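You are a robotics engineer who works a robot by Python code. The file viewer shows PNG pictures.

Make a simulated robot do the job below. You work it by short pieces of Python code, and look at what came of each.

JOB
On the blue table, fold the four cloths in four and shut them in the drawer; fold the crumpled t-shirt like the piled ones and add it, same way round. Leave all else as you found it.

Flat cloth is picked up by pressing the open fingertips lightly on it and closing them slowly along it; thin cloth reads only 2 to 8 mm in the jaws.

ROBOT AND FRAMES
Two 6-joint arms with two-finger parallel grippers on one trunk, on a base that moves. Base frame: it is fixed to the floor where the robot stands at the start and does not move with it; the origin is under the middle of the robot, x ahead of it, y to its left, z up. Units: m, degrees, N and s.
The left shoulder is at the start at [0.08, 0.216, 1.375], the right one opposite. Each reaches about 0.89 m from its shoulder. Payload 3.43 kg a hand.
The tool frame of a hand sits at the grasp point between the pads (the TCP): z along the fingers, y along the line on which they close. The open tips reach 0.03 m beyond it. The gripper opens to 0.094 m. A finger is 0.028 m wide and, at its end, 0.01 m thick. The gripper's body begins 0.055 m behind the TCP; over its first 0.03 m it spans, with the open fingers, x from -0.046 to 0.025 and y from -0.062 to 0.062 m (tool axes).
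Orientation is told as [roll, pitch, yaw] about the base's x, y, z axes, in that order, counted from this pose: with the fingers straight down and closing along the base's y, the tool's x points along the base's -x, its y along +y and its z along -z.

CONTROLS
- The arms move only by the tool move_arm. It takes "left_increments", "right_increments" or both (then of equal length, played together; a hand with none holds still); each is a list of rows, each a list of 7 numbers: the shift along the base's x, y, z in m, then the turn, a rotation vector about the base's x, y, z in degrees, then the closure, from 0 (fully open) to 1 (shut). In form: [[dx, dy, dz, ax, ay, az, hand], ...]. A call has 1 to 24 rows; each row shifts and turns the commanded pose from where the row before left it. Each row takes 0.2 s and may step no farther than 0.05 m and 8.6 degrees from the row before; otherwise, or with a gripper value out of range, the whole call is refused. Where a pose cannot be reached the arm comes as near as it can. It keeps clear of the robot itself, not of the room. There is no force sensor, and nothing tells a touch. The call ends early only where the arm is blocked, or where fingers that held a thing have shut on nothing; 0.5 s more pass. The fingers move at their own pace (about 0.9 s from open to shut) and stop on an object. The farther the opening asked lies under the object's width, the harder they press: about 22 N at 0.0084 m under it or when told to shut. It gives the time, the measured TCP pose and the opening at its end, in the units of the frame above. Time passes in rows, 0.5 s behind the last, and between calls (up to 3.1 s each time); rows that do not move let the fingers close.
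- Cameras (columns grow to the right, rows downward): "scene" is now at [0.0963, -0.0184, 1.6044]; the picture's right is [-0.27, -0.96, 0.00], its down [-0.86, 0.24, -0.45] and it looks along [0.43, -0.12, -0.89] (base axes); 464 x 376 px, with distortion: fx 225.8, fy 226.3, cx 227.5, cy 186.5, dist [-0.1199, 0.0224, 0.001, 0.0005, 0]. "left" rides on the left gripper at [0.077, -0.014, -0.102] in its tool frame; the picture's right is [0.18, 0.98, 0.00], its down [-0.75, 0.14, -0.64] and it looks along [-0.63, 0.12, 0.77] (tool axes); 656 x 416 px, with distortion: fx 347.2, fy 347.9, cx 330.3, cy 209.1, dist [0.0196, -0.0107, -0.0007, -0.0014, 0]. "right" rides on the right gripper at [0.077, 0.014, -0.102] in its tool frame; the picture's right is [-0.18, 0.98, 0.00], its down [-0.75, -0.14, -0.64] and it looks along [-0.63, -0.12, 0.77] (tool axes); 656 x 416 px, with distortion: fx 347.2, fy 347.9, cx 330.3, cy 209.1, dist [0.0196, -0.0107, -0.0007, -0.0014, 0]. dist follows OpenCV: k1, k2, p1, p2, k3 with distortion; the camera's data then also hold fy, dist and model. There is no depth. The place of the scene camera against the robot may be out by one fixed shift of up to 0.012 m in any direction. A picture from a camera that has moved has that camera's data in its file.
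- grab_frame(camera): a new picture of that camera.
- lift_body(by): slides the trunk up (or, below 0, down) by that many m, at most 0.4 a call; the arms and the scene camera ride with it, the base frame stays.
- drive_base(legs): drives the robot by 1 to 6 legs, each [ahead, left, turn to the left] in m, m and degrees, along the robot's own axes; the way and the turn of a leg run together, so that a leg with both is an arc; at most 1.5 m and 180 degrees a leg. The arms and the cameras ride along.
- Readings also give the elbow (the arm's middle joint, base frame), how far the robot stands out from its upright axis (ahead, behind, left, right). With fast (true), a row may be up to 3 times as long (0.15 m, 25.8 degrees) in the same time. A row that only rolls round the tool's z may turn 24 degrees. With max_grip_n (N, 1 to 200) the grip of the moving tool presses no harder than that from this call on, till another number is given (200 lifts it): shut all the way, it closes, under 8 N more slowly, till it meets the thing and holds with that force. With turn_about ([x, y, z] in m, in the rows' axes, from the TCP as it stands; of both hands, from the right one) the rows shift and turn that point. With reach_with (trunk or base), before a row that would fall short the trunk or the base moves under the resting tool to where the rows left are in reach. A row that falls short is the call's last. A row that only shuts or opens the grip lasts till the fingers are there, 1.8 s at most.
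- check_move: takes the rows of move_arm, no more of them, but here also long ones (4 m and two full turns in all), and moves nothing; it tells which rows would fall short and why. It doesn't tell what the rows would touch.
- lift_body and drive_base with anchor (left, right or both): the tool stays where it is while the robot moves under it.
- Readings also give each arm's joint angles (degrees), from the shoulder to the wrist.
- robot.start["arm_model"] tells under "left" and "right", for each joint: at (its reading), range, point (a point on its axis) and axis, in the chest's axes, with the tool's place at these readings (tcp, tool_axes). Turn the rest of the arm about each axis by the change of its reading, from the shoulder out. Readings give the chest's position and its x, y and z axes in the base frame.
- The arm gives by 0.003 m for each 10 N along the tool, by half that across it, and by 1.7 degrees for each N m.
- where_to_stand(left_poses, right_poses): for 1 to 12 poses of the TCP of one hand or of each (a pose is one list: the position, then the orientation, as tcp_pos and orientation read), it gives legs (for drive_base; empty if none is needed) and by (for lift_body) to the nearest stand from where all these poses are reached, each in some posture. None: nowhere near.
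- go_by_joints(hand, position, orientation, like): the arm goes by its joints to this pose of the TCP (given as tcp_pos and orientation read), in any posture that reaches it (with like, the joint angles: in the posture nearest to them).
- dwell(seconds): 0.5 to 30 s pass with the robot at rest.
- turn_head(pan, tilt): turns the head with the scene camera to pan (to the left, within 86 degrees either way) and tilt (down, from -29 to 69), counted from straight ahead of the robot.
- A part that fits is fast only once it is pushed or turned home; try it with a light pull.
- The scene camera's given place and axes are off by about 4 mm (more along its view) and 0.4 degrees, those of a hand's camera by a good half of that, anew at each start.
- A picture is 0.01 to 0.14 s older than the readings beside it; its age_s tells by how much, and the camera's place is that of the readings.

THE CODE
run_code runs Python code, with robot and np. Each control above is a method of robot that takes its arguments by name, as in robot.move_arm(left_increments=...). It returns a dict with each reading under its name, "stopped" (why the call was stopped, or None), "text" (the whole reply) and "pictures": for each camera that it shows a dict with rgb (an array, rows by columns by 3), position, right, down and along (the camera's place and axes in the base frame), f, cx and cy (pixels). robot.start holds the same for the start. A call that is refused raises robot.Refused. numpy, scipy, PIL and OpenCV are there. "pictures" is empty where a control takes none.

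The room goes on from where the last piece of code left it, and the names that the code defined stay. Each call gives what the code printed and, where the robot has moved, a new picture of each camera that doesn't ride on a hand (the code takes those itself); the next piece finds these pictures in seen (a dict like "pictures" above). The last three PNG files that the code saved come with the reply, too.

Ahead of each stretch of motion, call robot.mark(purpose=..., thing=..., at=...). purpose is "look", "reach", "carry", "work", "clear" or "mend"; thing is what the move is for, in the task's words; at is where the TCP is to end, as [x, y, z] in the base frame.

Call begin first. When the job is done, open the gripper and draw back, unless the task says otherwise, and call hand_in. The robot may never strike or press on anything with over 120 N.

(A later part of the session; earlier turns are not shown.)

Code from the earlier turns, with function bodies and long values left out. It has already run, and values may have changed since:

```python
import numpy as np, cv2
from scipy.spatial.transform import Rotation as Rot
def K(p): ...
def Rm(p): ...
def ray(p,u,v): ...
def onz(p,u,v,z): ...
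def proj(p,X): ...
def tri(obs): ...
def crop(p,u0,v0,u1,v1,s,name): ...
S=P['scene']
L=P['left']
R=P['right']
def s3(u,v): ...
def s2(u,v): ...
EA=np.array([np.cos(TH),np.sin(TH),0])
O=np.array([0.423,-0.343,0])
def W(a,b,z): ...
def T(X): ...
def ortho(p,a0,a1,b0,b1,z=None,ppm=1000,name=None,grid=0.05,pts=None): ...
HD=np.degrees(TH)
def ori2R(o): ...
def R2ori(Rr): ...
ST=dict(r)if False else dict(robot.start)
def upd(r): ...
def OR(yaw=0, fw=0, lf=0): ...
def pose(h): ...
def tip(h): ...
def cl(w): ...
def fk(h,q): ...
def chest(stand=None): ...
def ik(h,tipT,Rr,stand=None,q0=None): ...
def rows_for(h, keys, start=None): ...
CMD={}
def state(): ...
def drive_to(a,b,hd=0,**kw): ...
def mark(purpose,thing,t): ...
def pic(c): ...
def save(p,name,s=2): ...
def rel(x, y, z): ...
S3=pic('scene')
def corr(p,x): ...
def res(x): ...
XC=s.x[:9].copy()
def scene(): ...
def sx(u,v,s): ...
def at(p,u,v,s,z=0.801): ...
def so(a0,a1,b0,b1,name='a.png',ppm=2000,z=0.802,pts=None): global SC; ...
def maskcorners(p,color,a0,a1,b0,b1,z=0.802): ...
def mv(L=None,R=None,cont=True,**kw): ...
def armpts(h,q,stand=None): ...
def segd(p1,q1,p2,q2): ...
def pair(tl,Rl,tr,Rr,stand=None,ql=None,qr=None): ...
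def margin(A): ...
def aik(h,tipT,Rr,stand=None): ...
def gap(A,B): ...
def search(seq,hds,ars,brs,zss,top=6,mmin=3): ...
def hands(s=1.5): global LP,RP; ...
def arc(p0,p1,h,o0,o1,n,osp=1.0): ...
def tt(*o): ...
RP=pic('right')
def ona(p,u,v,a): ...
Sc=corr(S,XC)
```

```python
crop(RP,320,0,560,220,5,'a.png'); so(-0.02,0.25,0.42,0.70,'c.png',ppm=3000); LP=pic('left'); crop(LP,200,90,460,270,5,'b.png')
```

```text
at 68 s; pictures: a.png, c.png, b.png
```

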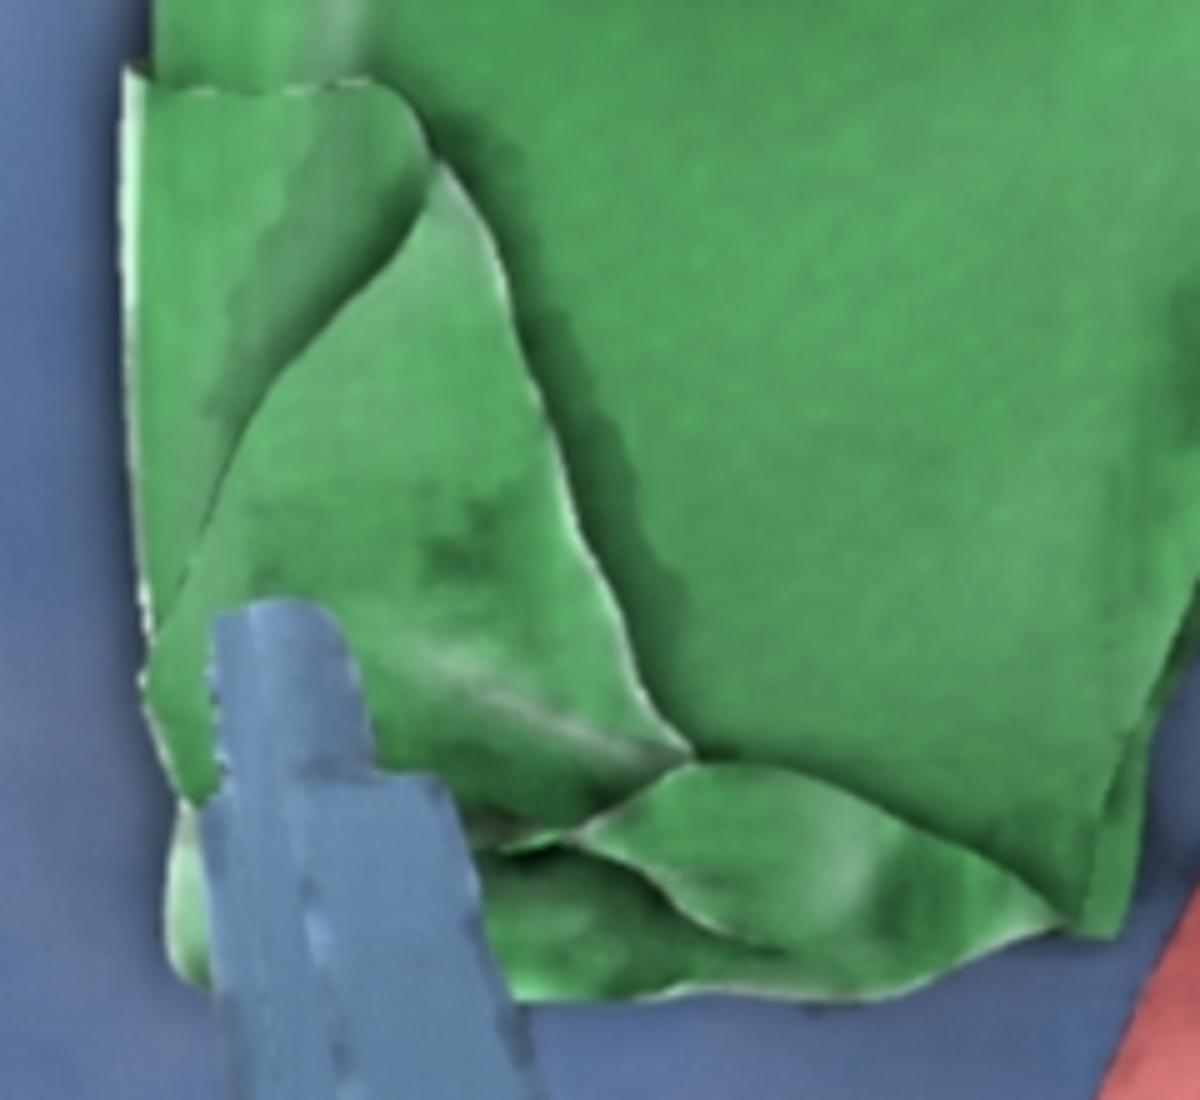

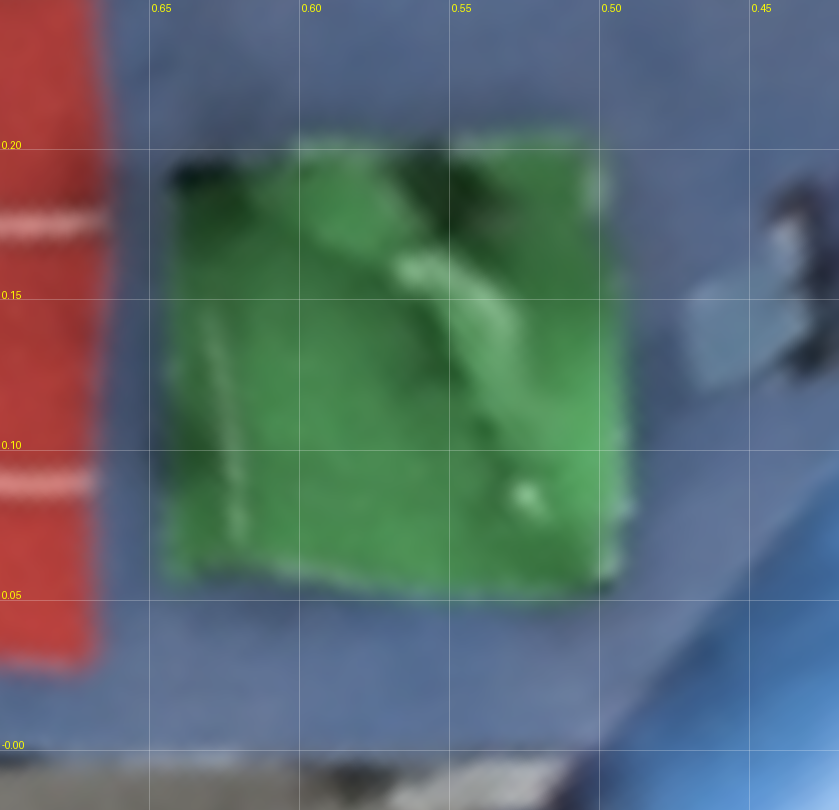

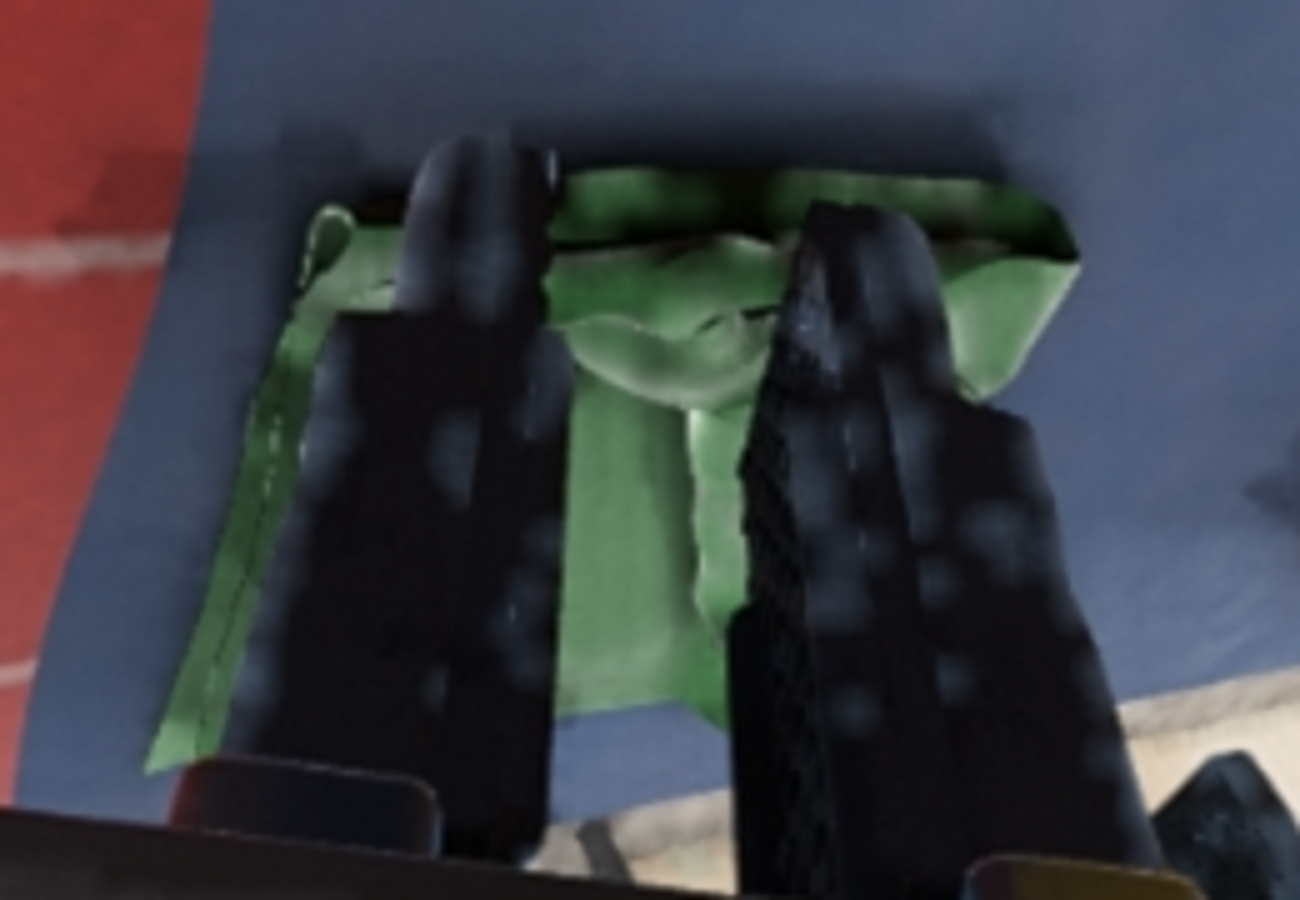

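```python
for st in [(-0.28,0.78,1.3745,-50),(-0.25,0.78,1.33,-55),(-0.25,0.80,1.30,-55),(-0.24,0.76,1.3745,-60)]:
    print(st)
    for a in (-0.025,-0.33):
        for y in (90,-90):
            A=aik('right',(a,0.282,0.69),OR(y,50),st); print('  ',a,y,None if A is None else np.round(A['q']))
    for z in (0.8,0.96):
        A=aik('left',(0.19,0.505,z),OR(-180,-2,0),st);B=aik('right',(0.085,0.505,z),OR(0,3,0),st); print('  pick',np.round(A['q']),np.round(B['q']),round(gap(A,B),3))
```

```text
(-0.28, 0.78, 1.3745, -50)
   -0.025 90 [  8.   8.  54.  60. -49. 176.]
   -0.025 -90 [  8.   8.  54.  60. -49.  -4.]
   -0.33 90 [ 61.   2.  62.  46. -88. 147.]
   -0.33 -90 [ 61.   2.  62.  46. -88. -33.]
  pick [  -3.   13.   84.    2.  -99. -126.] [-41.  19.  76.   0. -92.  -9.] 0.1
  pick [  -3.   20.  105.    2. -126. -125.] [ -41.   24.   97.    1. -119.   -9.] 0.099
(-0.25, 0.78, 1.33, -55)
   -0.025 90 [   5.    4.   68.   53.  -56. -175.]
   -0.025 -90 [  5.   4.  68.  53. -56.   5.]
   -0.33 90 [ 58.   1.  73.  45. -96. 153.]
   -0.33 -90 [ 58.   1.  73.  45. -96. -27.]
  pick [  -1.    8.   99.    2. -108. -124.] [ -44.   17.   86.    1. -101.  -11.] 0.103
  pick [  -1.   19.  116.    2. -136. -122.] [ -44.   26.  103.    1. -127.  -10.] 0.101
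(-0.25, 0.8, 1.3, -55)
   -0.025 90 [   7.    5.   73.   51.  -61. -171.]
   -0.025 -90 [  7.   5.  73.  51. -61.   9.]
   -0.33 90 [ 56.   2.  77.  46. -99. 157.]
   -0.33 -90 [ 56.   2.  77.  46. -99. -23.]
  pick [  -2.   12.  100.    2. -113. -122.] [ -42.   19.   89.    1. -106.  -13.] 0.105
  pick [  -2.   24.  114.    3. -139. -121.] [ -42.   29.  104.    1. -131.  -13.] 0.102
(-0.24, 0.76, 1.3745, -60)
   -0.025 90 [ -1.   8.  54.  59. -50. 176.]
   -0.025 -90 [ -1.   8.  54.  59. -50.  -4.]
   -0.33 90 [ 52.   3.  61.  45. -89. 146.]
   -0.33 -90 [ 52.   3.  61.  45. -89. -34.]
  pick [   6.    1.  100.    2. -102. -125.] [-50.  18.  78.   1. -93. -10.] 0.101
  pick [   6.    9.  120.    2. -130. -124.] [ -50.   23.   99.    1. -119.   -9.] 0.099
at 68 s; pictures: none, as the robot has not moved
```

```python
mark('reach','drawer',(-0.025,0.282,0.69))
drive_to(-0.28,0.78,-50)
Rk=[(4,(-0.08,0.28,0.86),OR(-20,18),None),(5,(-0.11,0.282,0.79),OR(-55,35),None),(5,(-0.075,0.282,0.735),OR(-90,50),cl(0.034))]
r=mv(R=Rk,check=True)
if 'every row' in r['text']:
    mv(R=Rk); RP=pic('right');save(RP,'a.png',1.5)
```

```text
left tip [0.1627 0.4599 0.8889] open 0.0199 q [0.4, 3.3, 0.0, 107.4, 21.8, -89.3, -116.5] 
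right tip [0.0332 0.2892 0.8836] open 0.0297 q [-14.2, 24.3, 0.0, 83.0, 3.2, -103.2, -45.3] 
robot [-0.279  0.777  1.374] hd -49.9 t 70.4
14 rows: every row is in reach
left tip [0.1634 0.4619 0.8893] open 0.0199 q [0.4, 3.3, 0.0, 107.4, 21.8, -89.3, -116.5] 
right tip [-0.0747  0.284   0.7359] open 0.0325 q [15.3, -1.0, 0.0, 74.9, 52.3, -60.6, 3.4] err mm [0.5 2.  1. ]
robot [-0.279  0.78   1.374] hd -49.9 t 73.8
at 74 s; pictures: scene, a.png
```

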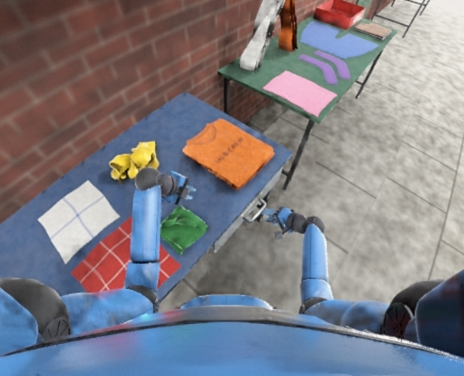

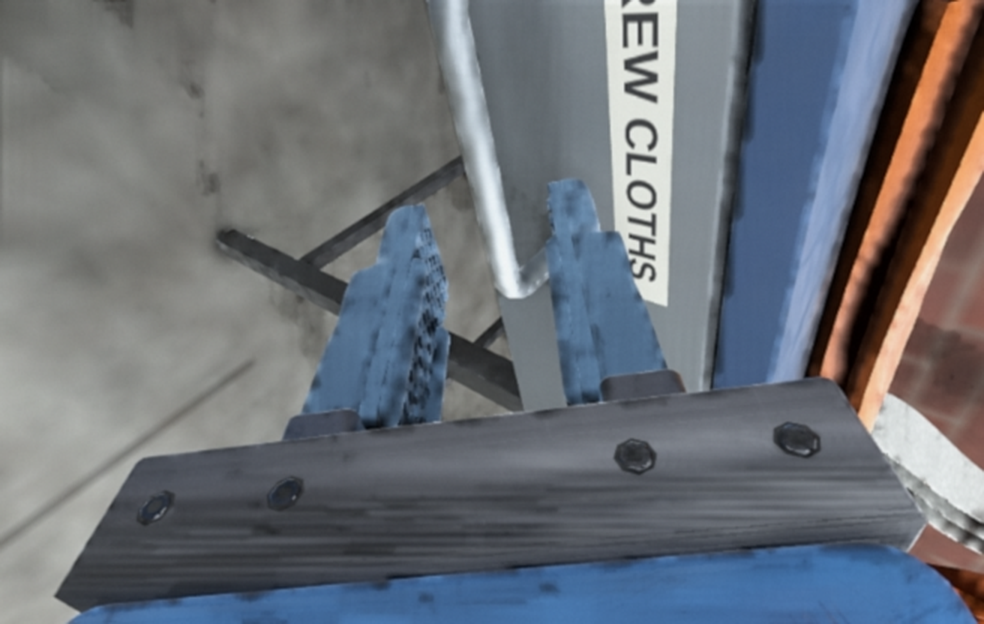

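```python
def line_fit(obs):
    # bar parallel to b: intersect the planes in the a-z section
    A=[];B=[]
    for p,uv in obs:
        d=ray(p,*uv);o=T(p['position']);da=d@EA;dz=d[2]; n=np.array([-dz,da]);n/=np.linalg.norm(n);A.append(n);B.append(n@o[[0,2]])
    x=np.linalg.lstsq(np.array(A),np.array(B),rcond=None)[0];return np.round(x,4),np.round(np.array(A)@x-B,4)
print(line_fit([(RP,sx(447,10,1.5)),(RP,sx(497,230,1.5)),(R,s2(1300,50)),(R,s2(1220,44))]))
print('label top',line_fit([(RP,sx(677,5,1.5)),(R,s2(1200,196))]))
```

```text
(array([-0.0364,  0.6963]), array([ 0.0004, -0.0004,  0.0003, -0.0003]))
label top (array([0.0042, 0.7525]), array([0., 0.]))
at 74 s; pictures: none, as the robot has not moved
```

```python
mv(R=[(3,(-0.030,0.282,0.691),OR(-90,50),cl(0.028)),(1,(-0.024,0.282,0.686),None,None),(1,None,None,1.0)])
mark('work','drawer',(-0.25,0.282,0.686))
mv(R=[(2,(-0.04,0.282,0.686),None,None),(8,(-0.225,0.282,0.686),None,None),(2,(-0.245,0.282,0.686),None,None)])
SC=scene(); crop(SC,200,140,360,300,6,'a.png'); RP=pic('right');save(RP,'b.png',1.5)
```

```text
left tip [0.1634 0.4618 0.8892] open 0.0199 q [0.4, 3.3, 0.0, 107.4, 21.8, -89.3, -116.5] 
right tip [-0.023   0.2844  0.6862] open 0.0119 q [7.5, 8.1, 0.0, 53.8, 59.5, -47.9, -4.3] err mm [1.1 2.5 0.3]
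robot [-0.279  0.78   1.374] hd -49.9 t 75.7
left tip [0.1636 0.4614 0.889 ] open 0.0199 q [0.4, 3.3, 0.0, 107.3, 21.8, -89.3, -116.5] 
right tip [-0.2442  0.2826  0.6864] open 0.0119 q [46.5, -1.2, 0.0, 65.1, 50.9, -77.9, -24.7] err mm [0.8 0.6 0.5]
robot [-0.278  0.779  1.374] hd -49.9 t 78.5
at 79 s; pictures: scene, a.png, b.png
```

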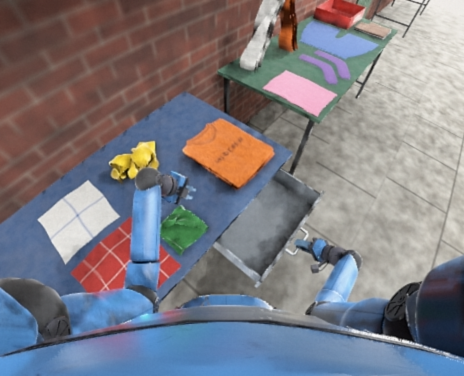

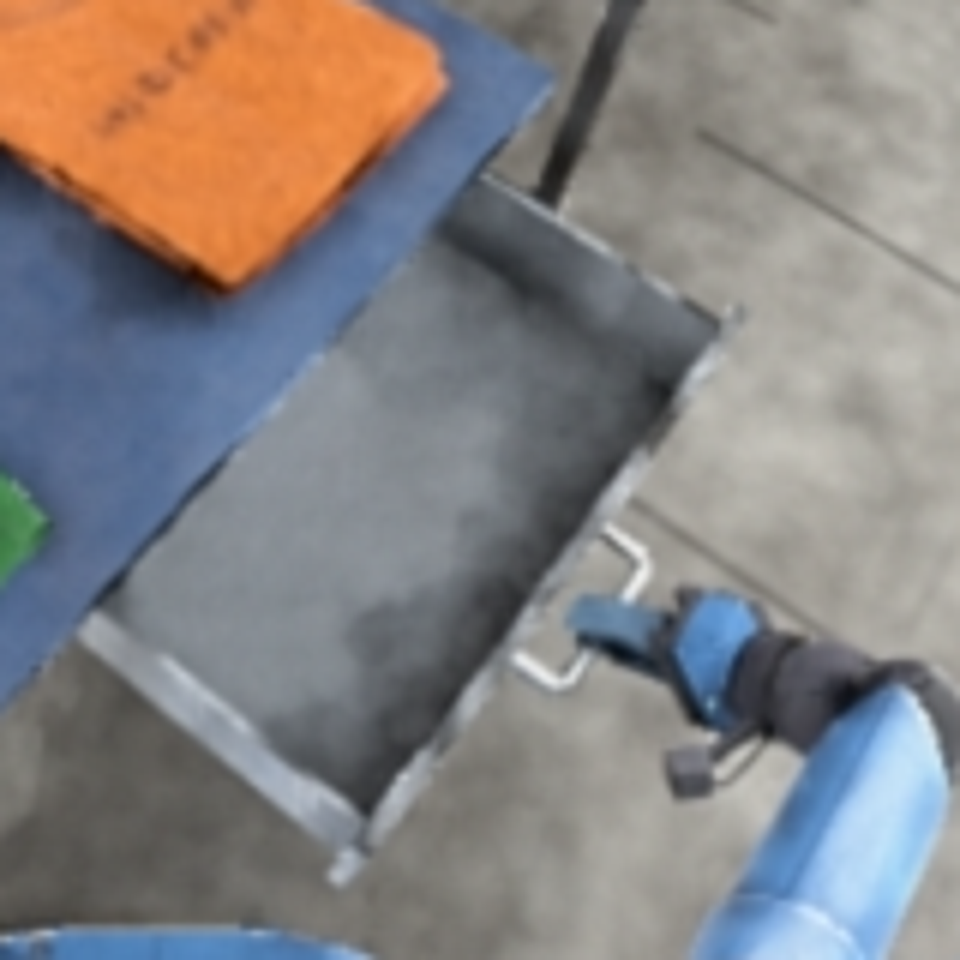

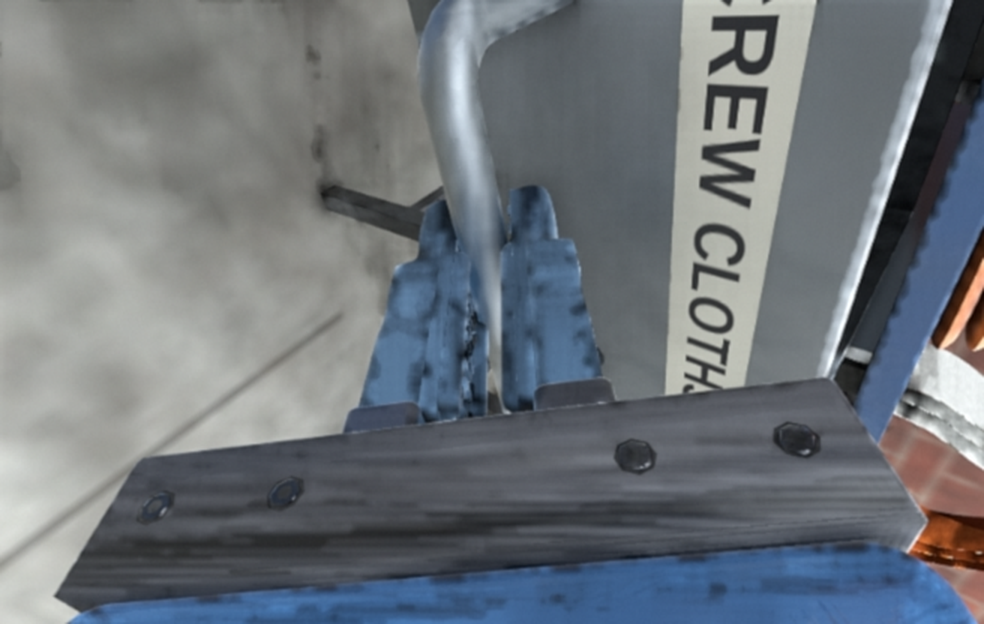

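```python
for a in (-0.29,-0.335):
    r=mv(R=[(5,(a,0.282,0.686),None,None)])
    if r['stopped'] or abs(tip('right')[0]-a)>0.0025 or ST['right_opening']<0.010: break
RP=pic('right');save(RP,'b.png',1.5)
SC=scene(); ortho(SC,-0.45,0.1,-0.05,0.65,z=0.755,ppm=1500,name='a.png')
```

```text
left tip [0.1635 0.4615 0.8891] open 0.0199 q [0.4, 3.3, 0.0, 107.4, 21.8, -89.3, -116.5] 
right tip [-0.2889  0.2823  0.6865] open 0.0119 q [54.8, 0.2, 0.0, 63.5, 48.2, -83.4, -29.7] err mm [1.1 0.3 0.6]
robot [-0.278  0.78   1.374] hd -49.9 t 80.0
left tip [0.1636 0.4611 0.8889] open 0.0199 q [0.4, 3.3, 0.0, 107.4, 21.8, -89.3, -116.5] 
right tip [-0.3348  0.2818  0.6865] open 0.0119 q [62.8, 2.6, 0.0, 60.8, 45.1, -88.2, -34.9] err mm [ 0.3 -0.1  0.6]
robot [-0.278  0.779  1.374] hd -49.9 t 81.4
at 81 s; pictures: scene, b.png, a.png
```

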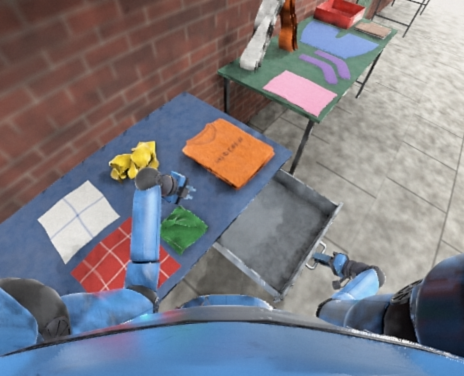

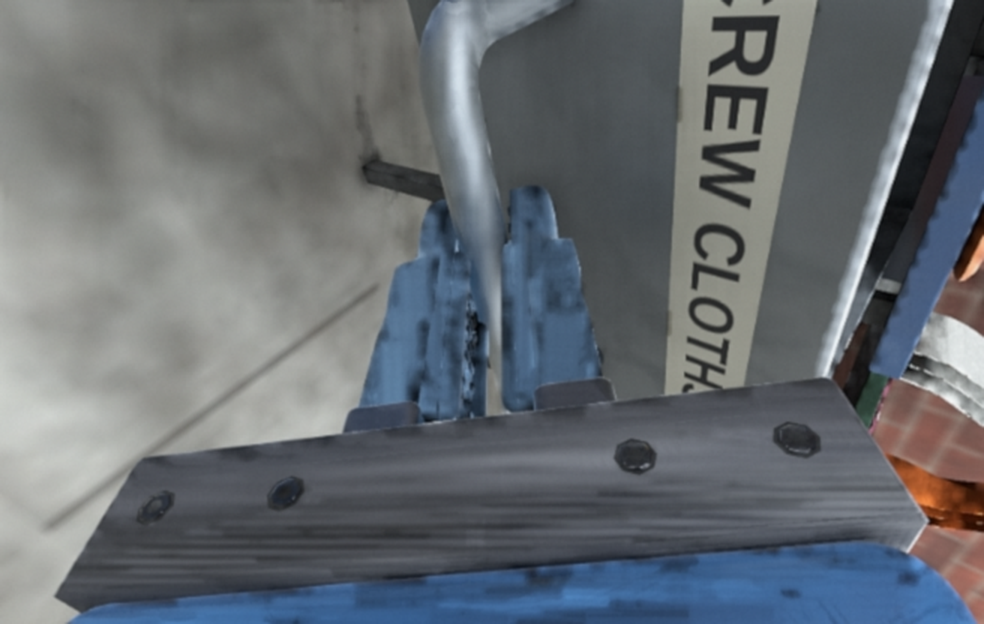

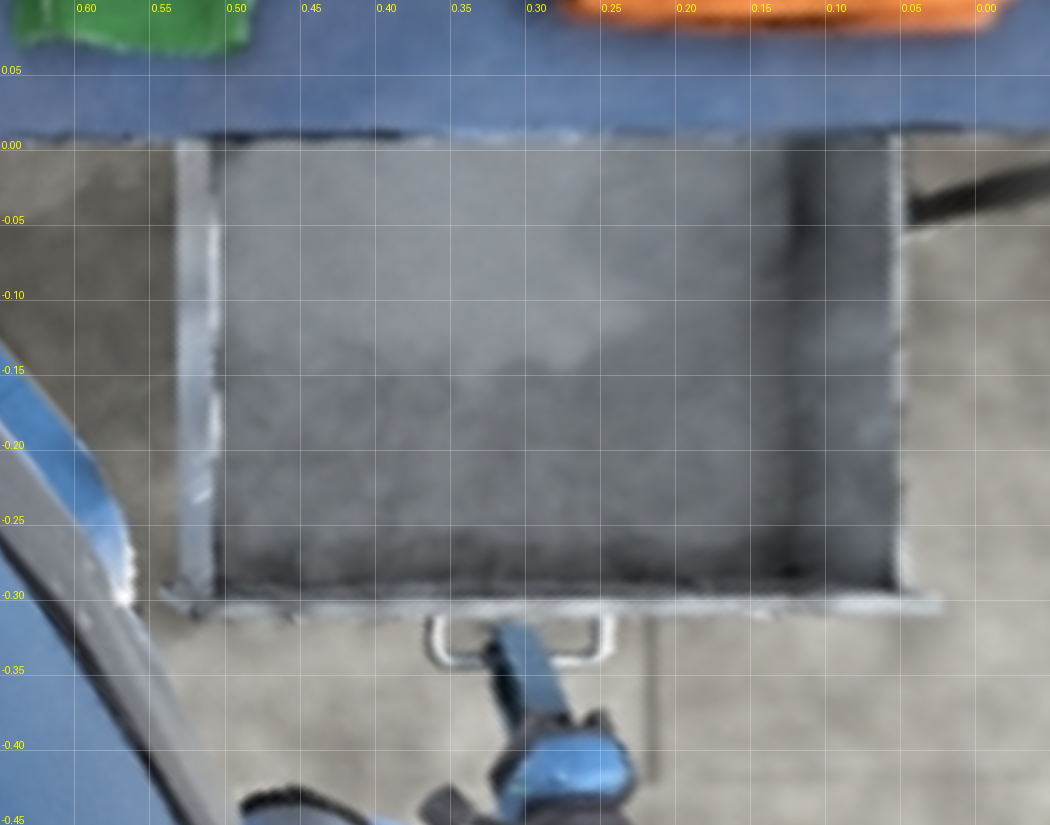

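```python
mark('reach','green cloth',(0.085,0.505,0.805))
Rk=[(1,None,None,cl(0.03)),(2,(-0.375,0.282,0.725),None,None),(3,(-0.36,0.30,0.83),OR(-70,35),None),(8,(-0.06,0.44,0.87),OR(-15,15),cl(0.036)),(4,(0.07,0.503,0.86),OR(0,5,3),None),(2,(0.085,0.505,0.84),OR(0,3,3),None)]
Lk=[(1,None,None,None),(10,(0.20,0.50,0.875),OR(-180,-3,-3),cl(0.036)),(9,(0.19,0.51,0.84),OR(-180,-3,3),None)]
r=mv(L=Lk,R=Rk,check=True)
if 'every row' in r['text']:
    mv(L=Lk,R=Rk); hands()
```

```text
20 rows: right hand would fall short: row 7, 8, 9, 10, 11, 12, 13, 14, 15, 16, 17, 18, 19, 20 (row 7: the arm would meet the robot's body; short by 0.007 m and 1.0 degrees; another posture of the arm reaches the last pose; with reach_with the robot looks for a place from which the rows are in reach)
at 81 s; pictures: scene
```

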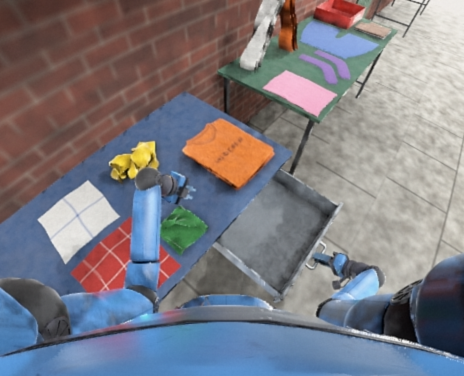

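```python
Rk=[(1,None,None,cl(0.03)),(2,(-0.372,0.28,0.722),None,None),(3,(-0.35,0.23,0.81),OR(-72,33),None),(4,(-0.19,0.25,0.85),OR(-45,20),None),(5,(-0.03,0.42,0.87),OR(-12,10),cl(0.036)),(3,(0.07,0.503,0.86),OR(0,5,3),None),(2,(0.085,0.505,0.84),OR(0,3,3),None)]
r=mv(L=Lk,R=Rk,check=True)
if 'every row' in r['text']:
    mv(L=Lk,R=Rk); hands()
```

```text
20 rows: every row is in reach
left tip [0.1901 0.5098 0.8408] open 0.036 q [-4.0, 15.1, 0.0, 89.0, 0.7, -108.1, -126.2] err mm [ 0.1 -0.1  0.8]
right tip [0.0852 0.5067 0.8404] open 0.0367 q [-39.5, 19.1, 0.0, 83.1, 3.3, -99.7, -9.5] err mm [0.2 1.8 0.4]
robot [-0.278  0.78   1.374] hd -49.9 t 86.9
at 87 s; pictures: scene, a.png, b.png
```

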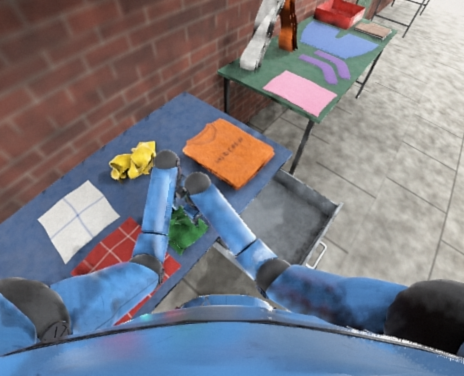

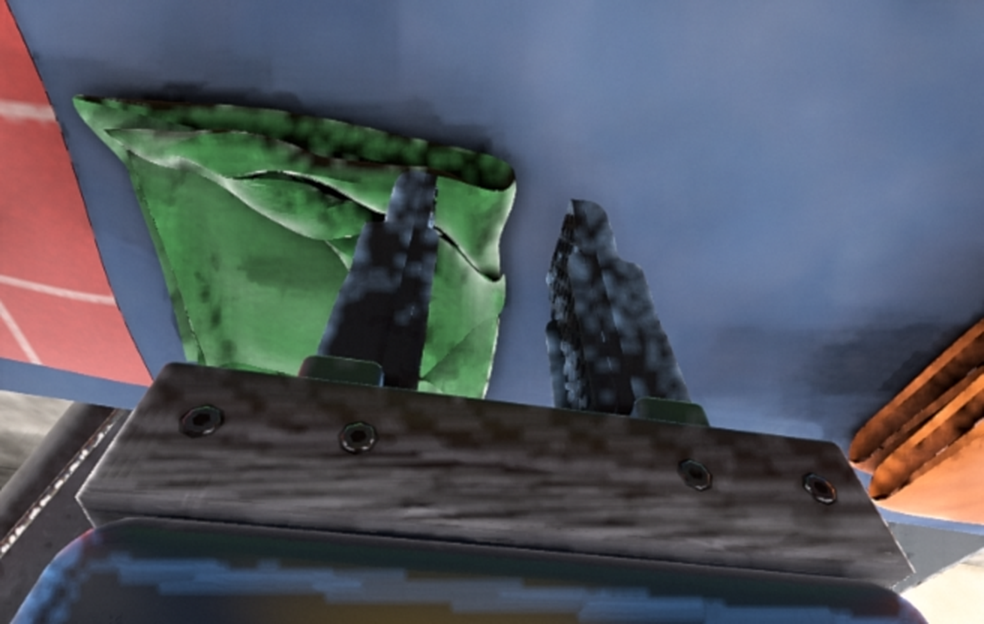

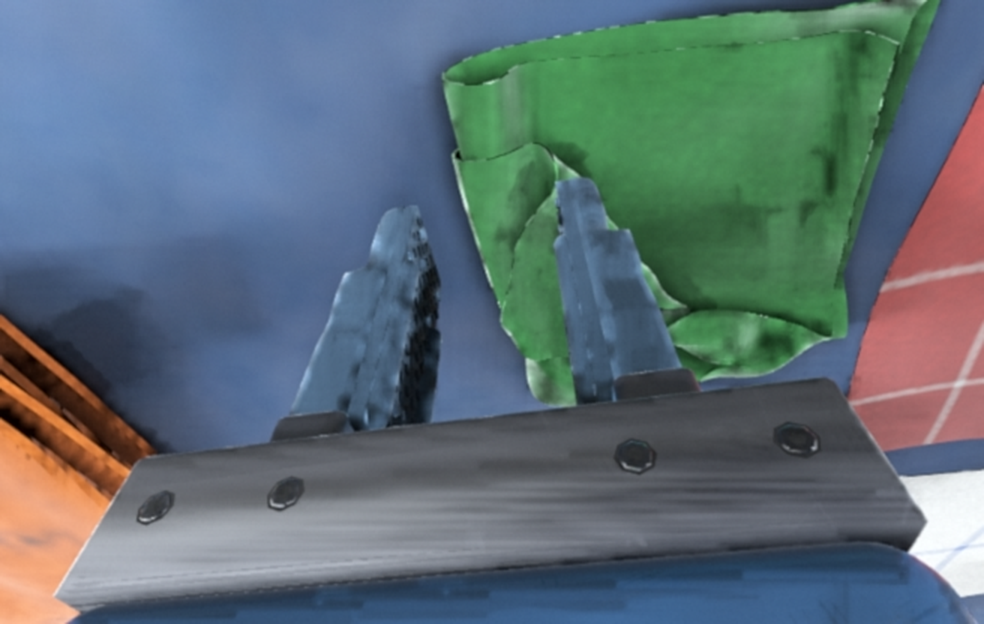

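```python
tt((LP,503,277,1.5),(RP,524,357,1.5))
tt((LP,515,182,1.5),(RP,530,392,1.5))
print('inner near',at(RP,444,75,1.5,0.805),'outer near',at(RP,453,153,1.5,0.806),'flap root',at(RP,555,153,1.5,0.812))
print('far corner',at(LP,515,182,1.5,0.81),at(LP,505,160,1.5,0.803))
crop(LP,200,80,360,270,6,'a.png'); crop(RP,290,80,420,280,6,'b.png')
```

```text
[0.1603 0.5047 0.8244] [array([-2.3, -0.5]), array([-1.9,  0.5])]
[0.1928 0.5054 0.8168] [array([1.6, 0.4]), array([ 1.2, -0.2])]
inner near [0.0527 0.4998 0.805 ] outer near [0.0767 0.4966 0.806 ] flap root [0.0809 0.5293 0.812 ]
far corner [0.1893 0.5057 0.81  ] [0.1929 0.5101 0.803 ]
at 87 s; pictures: a.png, b.png
```

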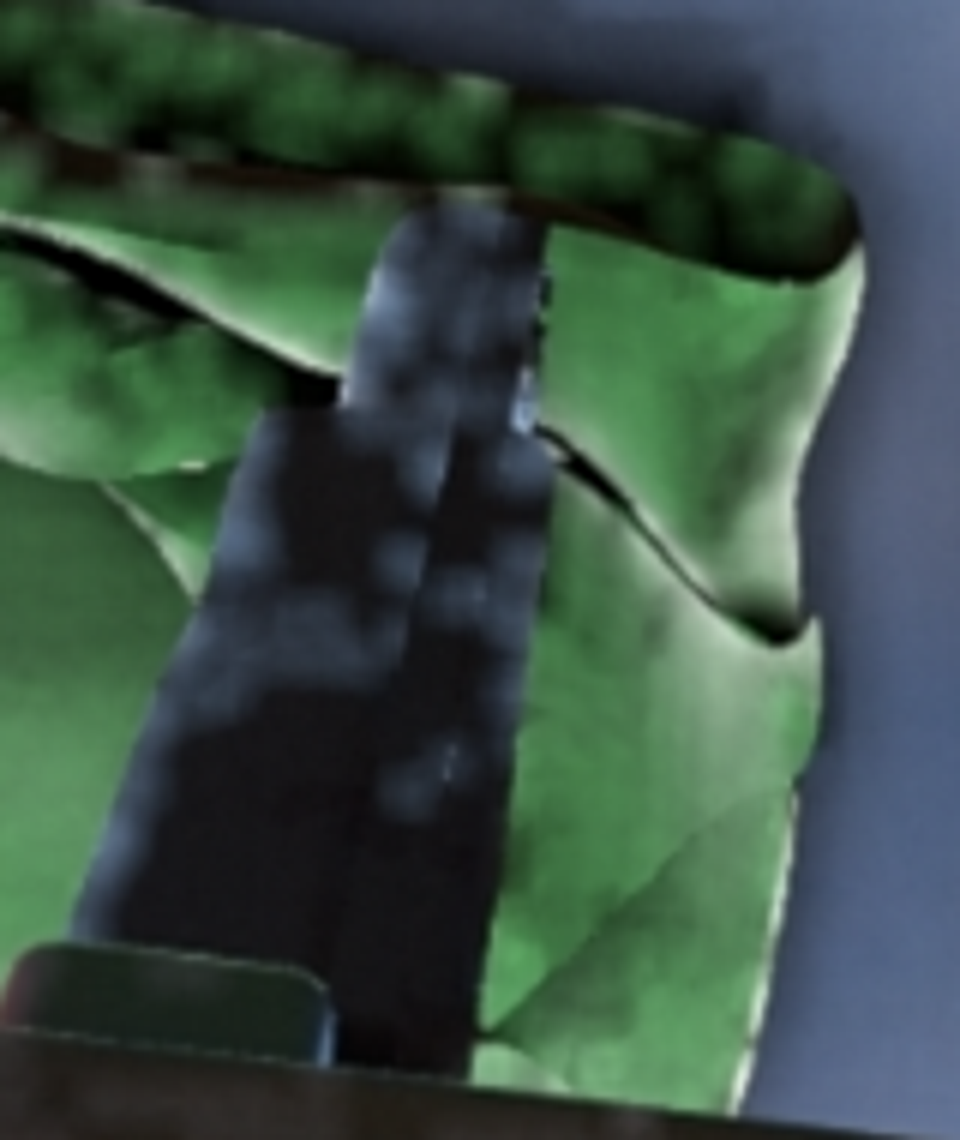

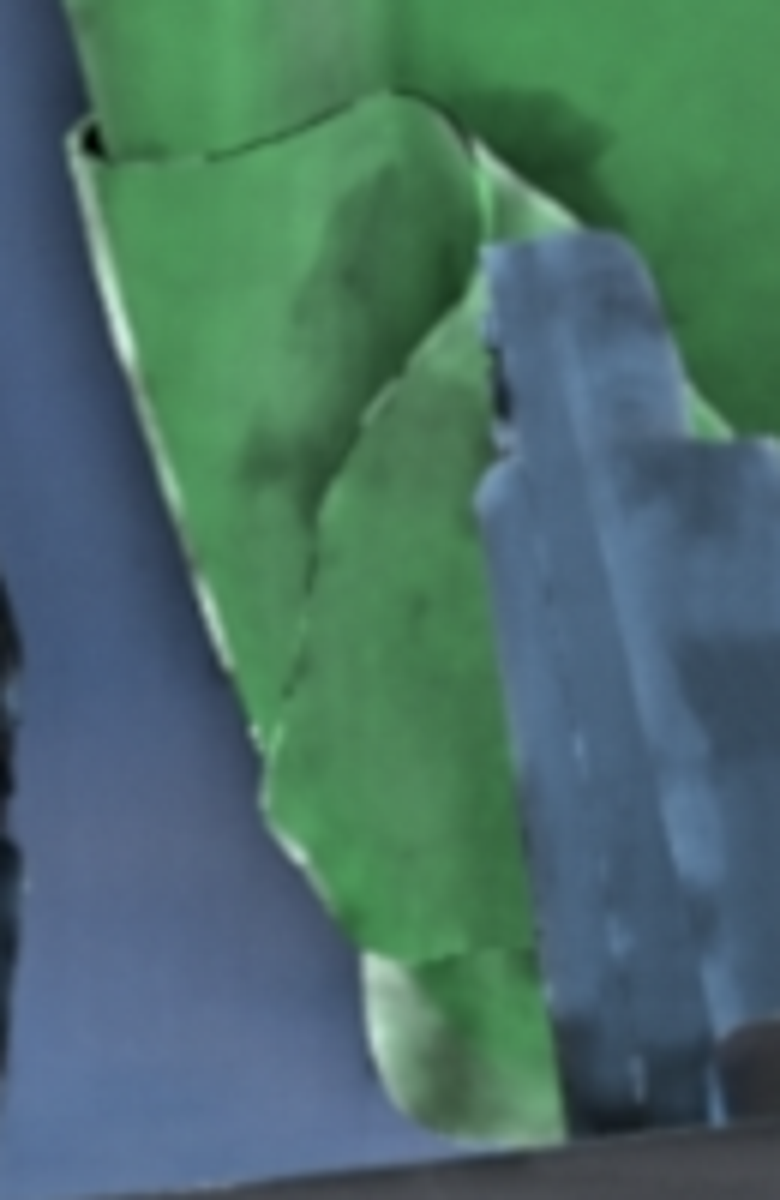

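```python
mv(L=[(2,(0.186,0.514,0.825),OR(-180,-2,4),cl(0.031)),(2,(0.186,0.514,0.803),None,None),(6,(0.186,0.521,0.803),None,1.0),(2,(0.186,0.521,0.805),None,None)],
   R=[(2,(0.077,0.505,0.825),OR(0,2,4),cl(0.031)),(2,(0.077,0.505,0.802),None,None),(6,(0.077,0.512,0.802),None,1.0),(2,(0.077,0.512,0.804),None,None)])
mark('carry','green cloth',(0.186,0.56,0.98))
Lk=[(2,(0.186,0.525,0.84),OR(-180,-2,-2),None),(5,(0.186,0.56,0.975),OR(-180,6,-22),None)]
Rk=[(2,(0.077,0.516,0.84),OR(0,3,-2),None),(5,(0.077,0.552,0.975),OR(0,16,-22),None)]
r=mv(L=Lk,R=Rk,check=True)
if 'every row' in r['text']:
    mv(L=Lk,R=Rk); hands(); SC=scene(); crop(SC,120,140,260,280,7,'c.png')
```

```text
left tip [0.186  0.5194 0.8093] open 0.0056 q [-4.5, 13.2, 0.0, 85.8, -1.0, -103.3, -126.0] err mm [-0.1 -1.6  4.3]
right tip [0.0768 0.5136 0.805 ] open 0.0032 q [-39.5, 18.2, 0.0, 78.0, 4.3, -94.9, -9.6] err mm [-0.2  1.6  1. ]
robot [-0.279  0.781  1.374] hd -49.9 t 89.6
7 rows: right hand would fall short: row 7 (row 7: the arm would meet the robot's body; short by 0.01 m and 2.0 degrees; no clear posture reaches the last pose from here; it does with the base 0.0 m ahead and 0.1 to the left; it does with the tool turned by [14.0, -3.0, 4.0] degrees about the base axes; with reach_with the robot looks for a place from which the rows are in reach)
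at 90 s; pictures: scene
```

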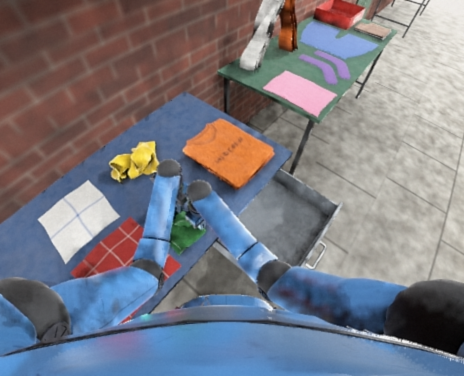

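```python
Lk=[(2,(0.186,0.523,0.84),OR(-180,-2,-1),None),(5,(0.186,0.495,0.975),OR(-180,4,-18),None)]
Rk=[(2,(0.077,0.514,0.84),OR(0,3,-1),None),(5,(0.077,0.487,0.975),OR(0,12,-18),None)]
r=mv(L=Lk,R=Rk,check=True)
if 'every row' in r['text']:
    mv(L=Lk,R=Rk); hands(); SC=scene(); crop(SC,120,140,260,280,7,'c.png')
```

```text
7 rows: every row is in reach
left tip [0.1862 0.4943 0.9765] open 0.0032 q [-1.6, 11.0, 0.0, 118.6, 8.8, -112.9, -124.1] err mm [ 0.3 -0.8  1.5]
right tip [0.0773 0.4885 0.9757] open 0.0032 q [-47.2, 17.0, 0.0, 108.7, -18.8, -111.3, -11.7] err mm [0.3 1.6 0.6]
robot [-0.279  0.78   1.374] hd -49.9 t 91.4
at 92 s; pictures: scene, a.png, b.png, c.png
```

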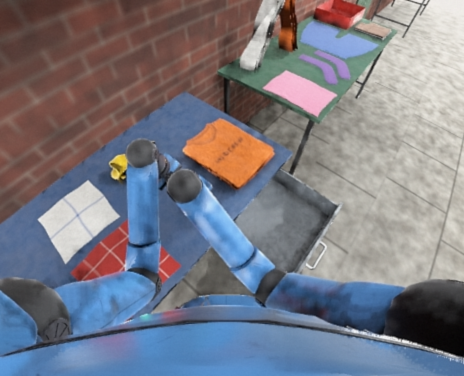

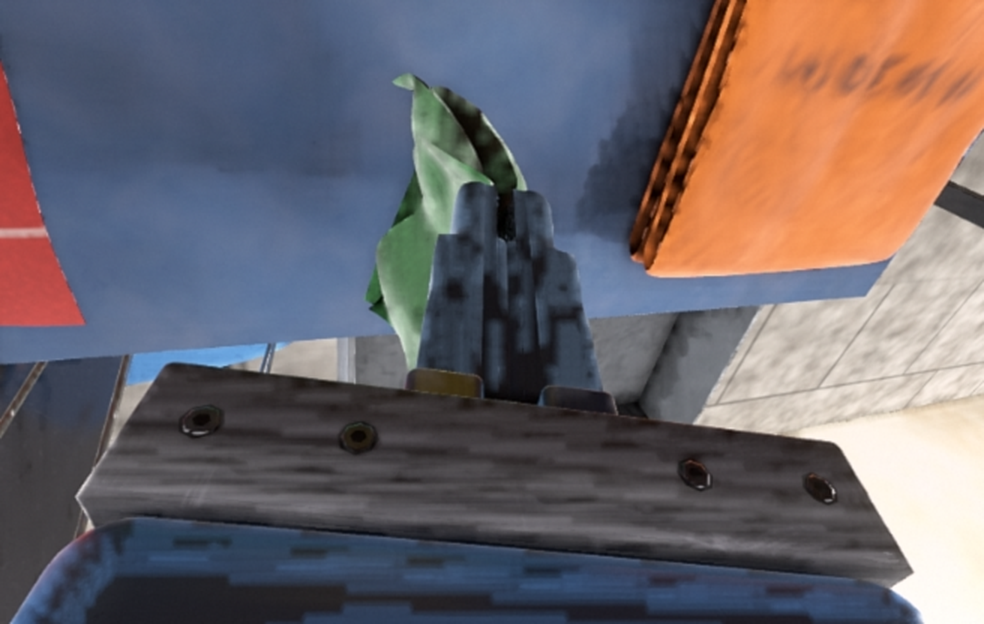

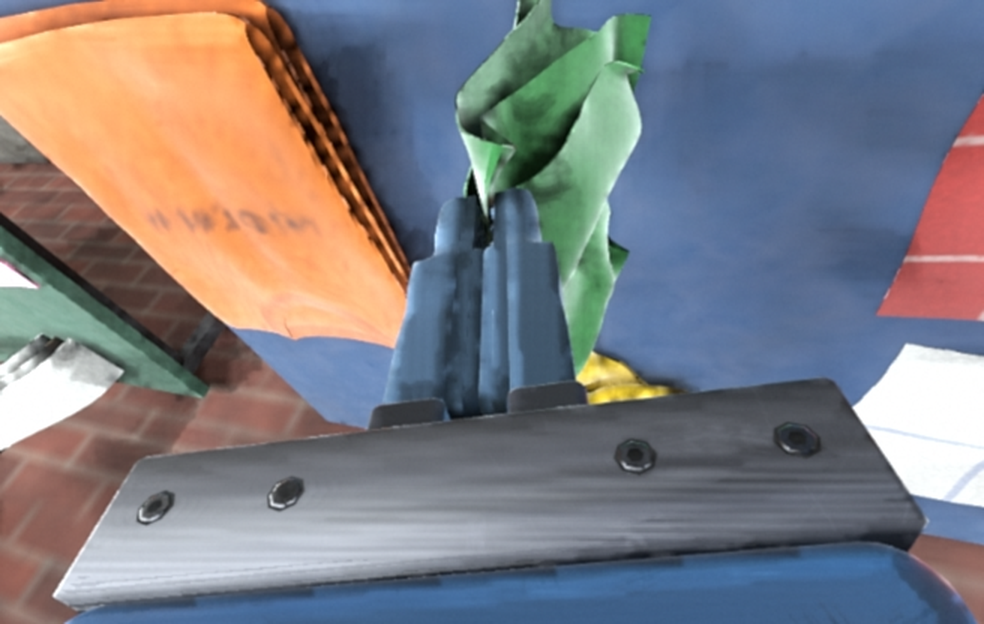

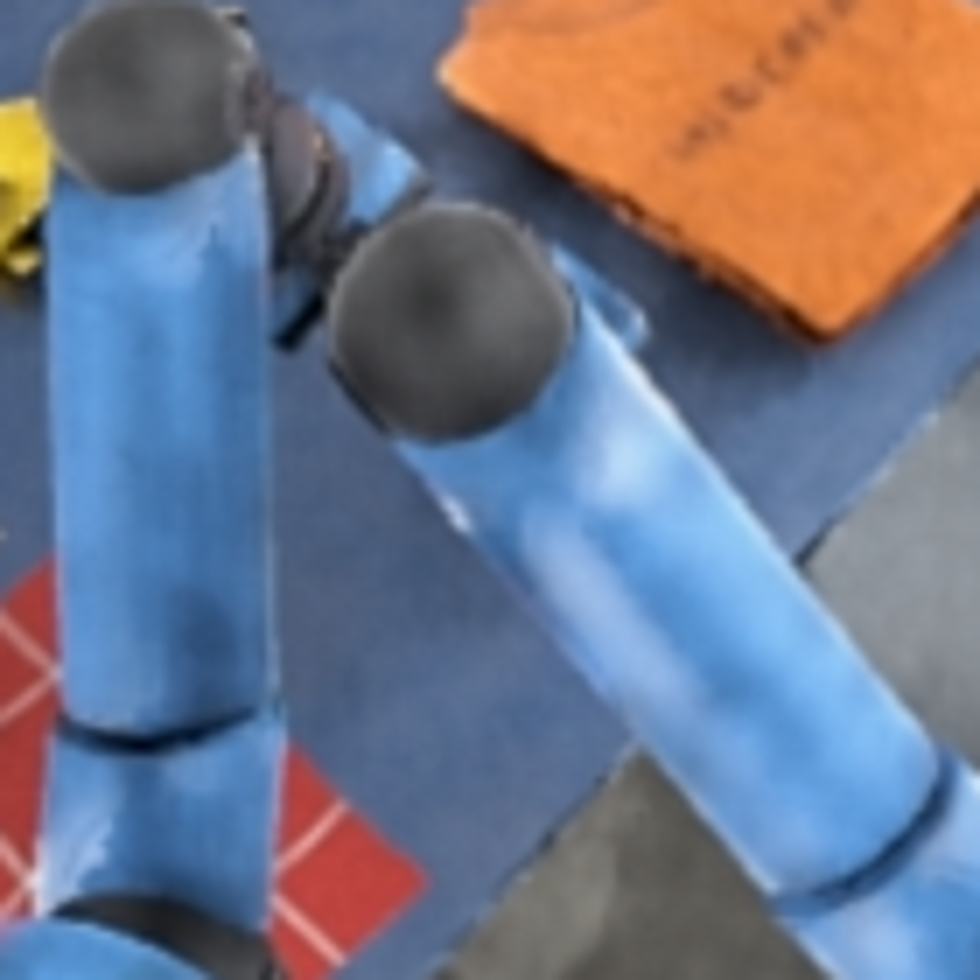

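```python
crop(LP,220,30,380,260,5,'a.png'); crop(RP,280,0,460,260,5,'b.png')
```

```text
at 92 s; pictures: a.png, b.png
```

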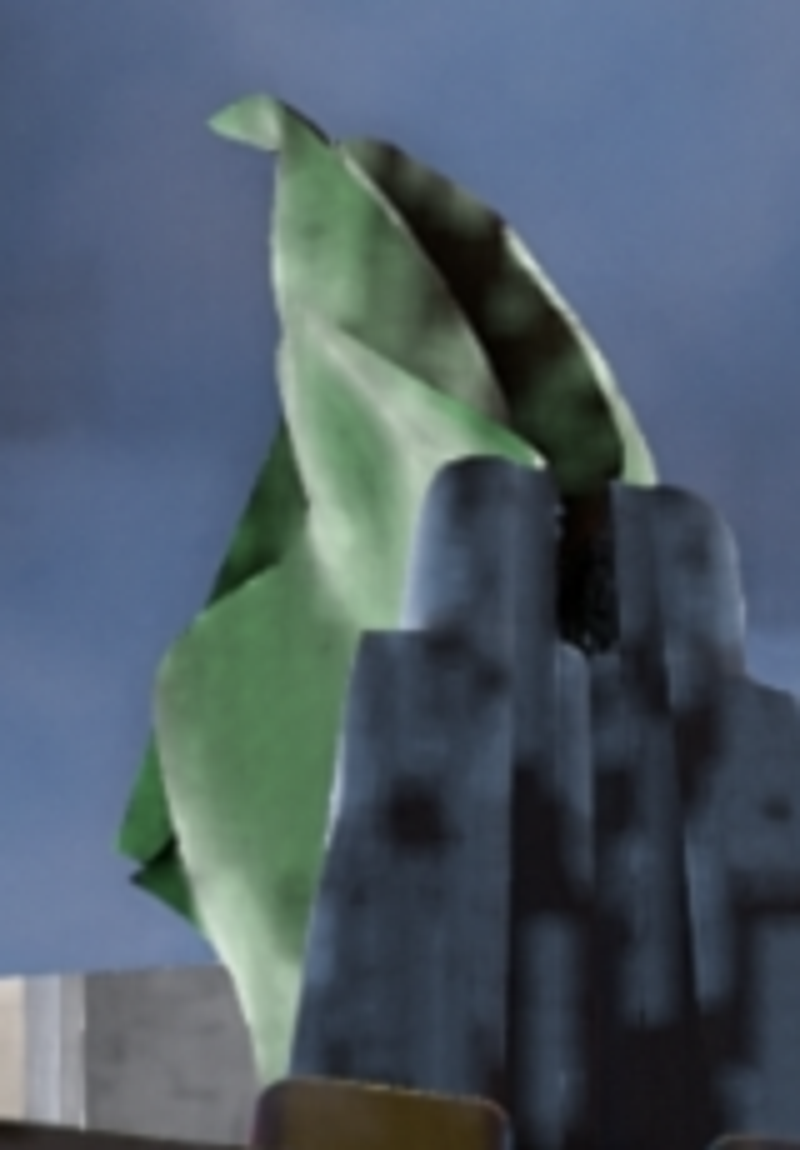

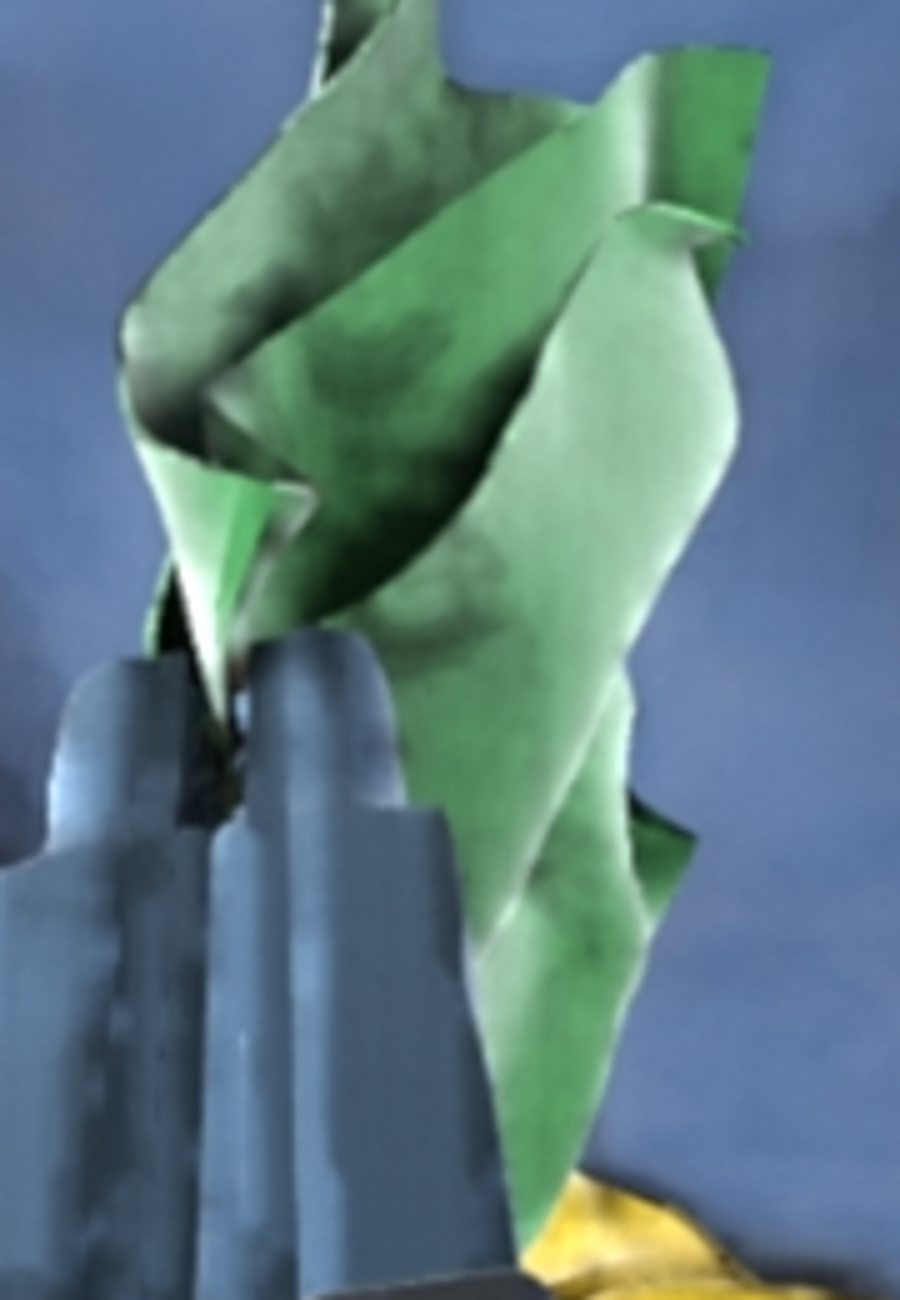

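```python
def RR(yaw=0,fw=0,lf=0):   # orientation told relative to the robot's heading
    hd=ST['robot x, y, heading'][2]-HD
    return Rot.from_euler('z',hd,degrees=True).as_matrix()@OR(yaw,fw,lf)
mark('carry','green cloth',(-0.1,0.38,0.82))
Lk=[(7,rel(0.47,0.056,0.975),RR(-90,28),None)];Rk=[(7,rel(0.47,-0.056,0.975),RR(90,28),None)]
r=mv(L=Lk,R=Rk,check=True)
def legs_to(pts):
    x,y,h=ST['robot x, y, heading']; out=[]
    for a,b,hd in pts:
        Xn=W(a,b,0); d=Xn[:2]-[x,y]; th=np.radians(HD+hd-h); ang=-np.radians(h)-th/2; c,s=np.cos(ang),np.sin(ang); k=(th/2)/np.sin(th/2) if abs(th)>1e-6 else 1
        out.append([float(k*(c*d[0]-s*d[1])),float(k*(s*d[0]+c*d[1])),float(np.degrees(th))]); x,y,h=Xn[0],Xn[1],HD+hd
    return out
def drive(*pts,**kw):
    r=upd(robot.drive_base(legs=legs_to(pts),**kw)); CMD.clear(); state(); return r
if 'every row' in r['text']:
    mv(L=Lk,R=Rk); drive((-0.57,0.66,-20),(-0.57,0.34,0)); hands(); SC=scene(); crop(SC,170,130,300,270,7,'c.png')
```

```text
7 rows: every row is in reach
left tip [0.0683 0.4572 0.9758] open 0.0032 q [-29.5, 2.2, 0.0, 126.5, -13.4, -103.4, -66.9] err mm [ 0.5 -0.4  0.8]
right tip [-0.017   0.3868  0.9758] open 0.0032 q [-30.0, 2.1, 0.0, 126.5, -14.1, -103.5, -66.2] err mm [0.5 1.5 0.8]
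robot [-0.278  0.78   1.374] hd -49.9 t 94.4
left tip [-0.0931  0.3951  0.9759] open 0.0032 q [-29.7, 2.2, 0.0, 126.5, -13.9, -103.2, -67.0] 
right tip [-0.094   0.2846  0.9756] open 0.0032 q [-30.1, 2.2, 0.0, 126.5, -14.1, -103.5, -66.1] 
robot [-0.563  0.336  1.374] hd 0.4 t 99.4
at 100 s; pictures: scene, a.png, b.png, c.png
```

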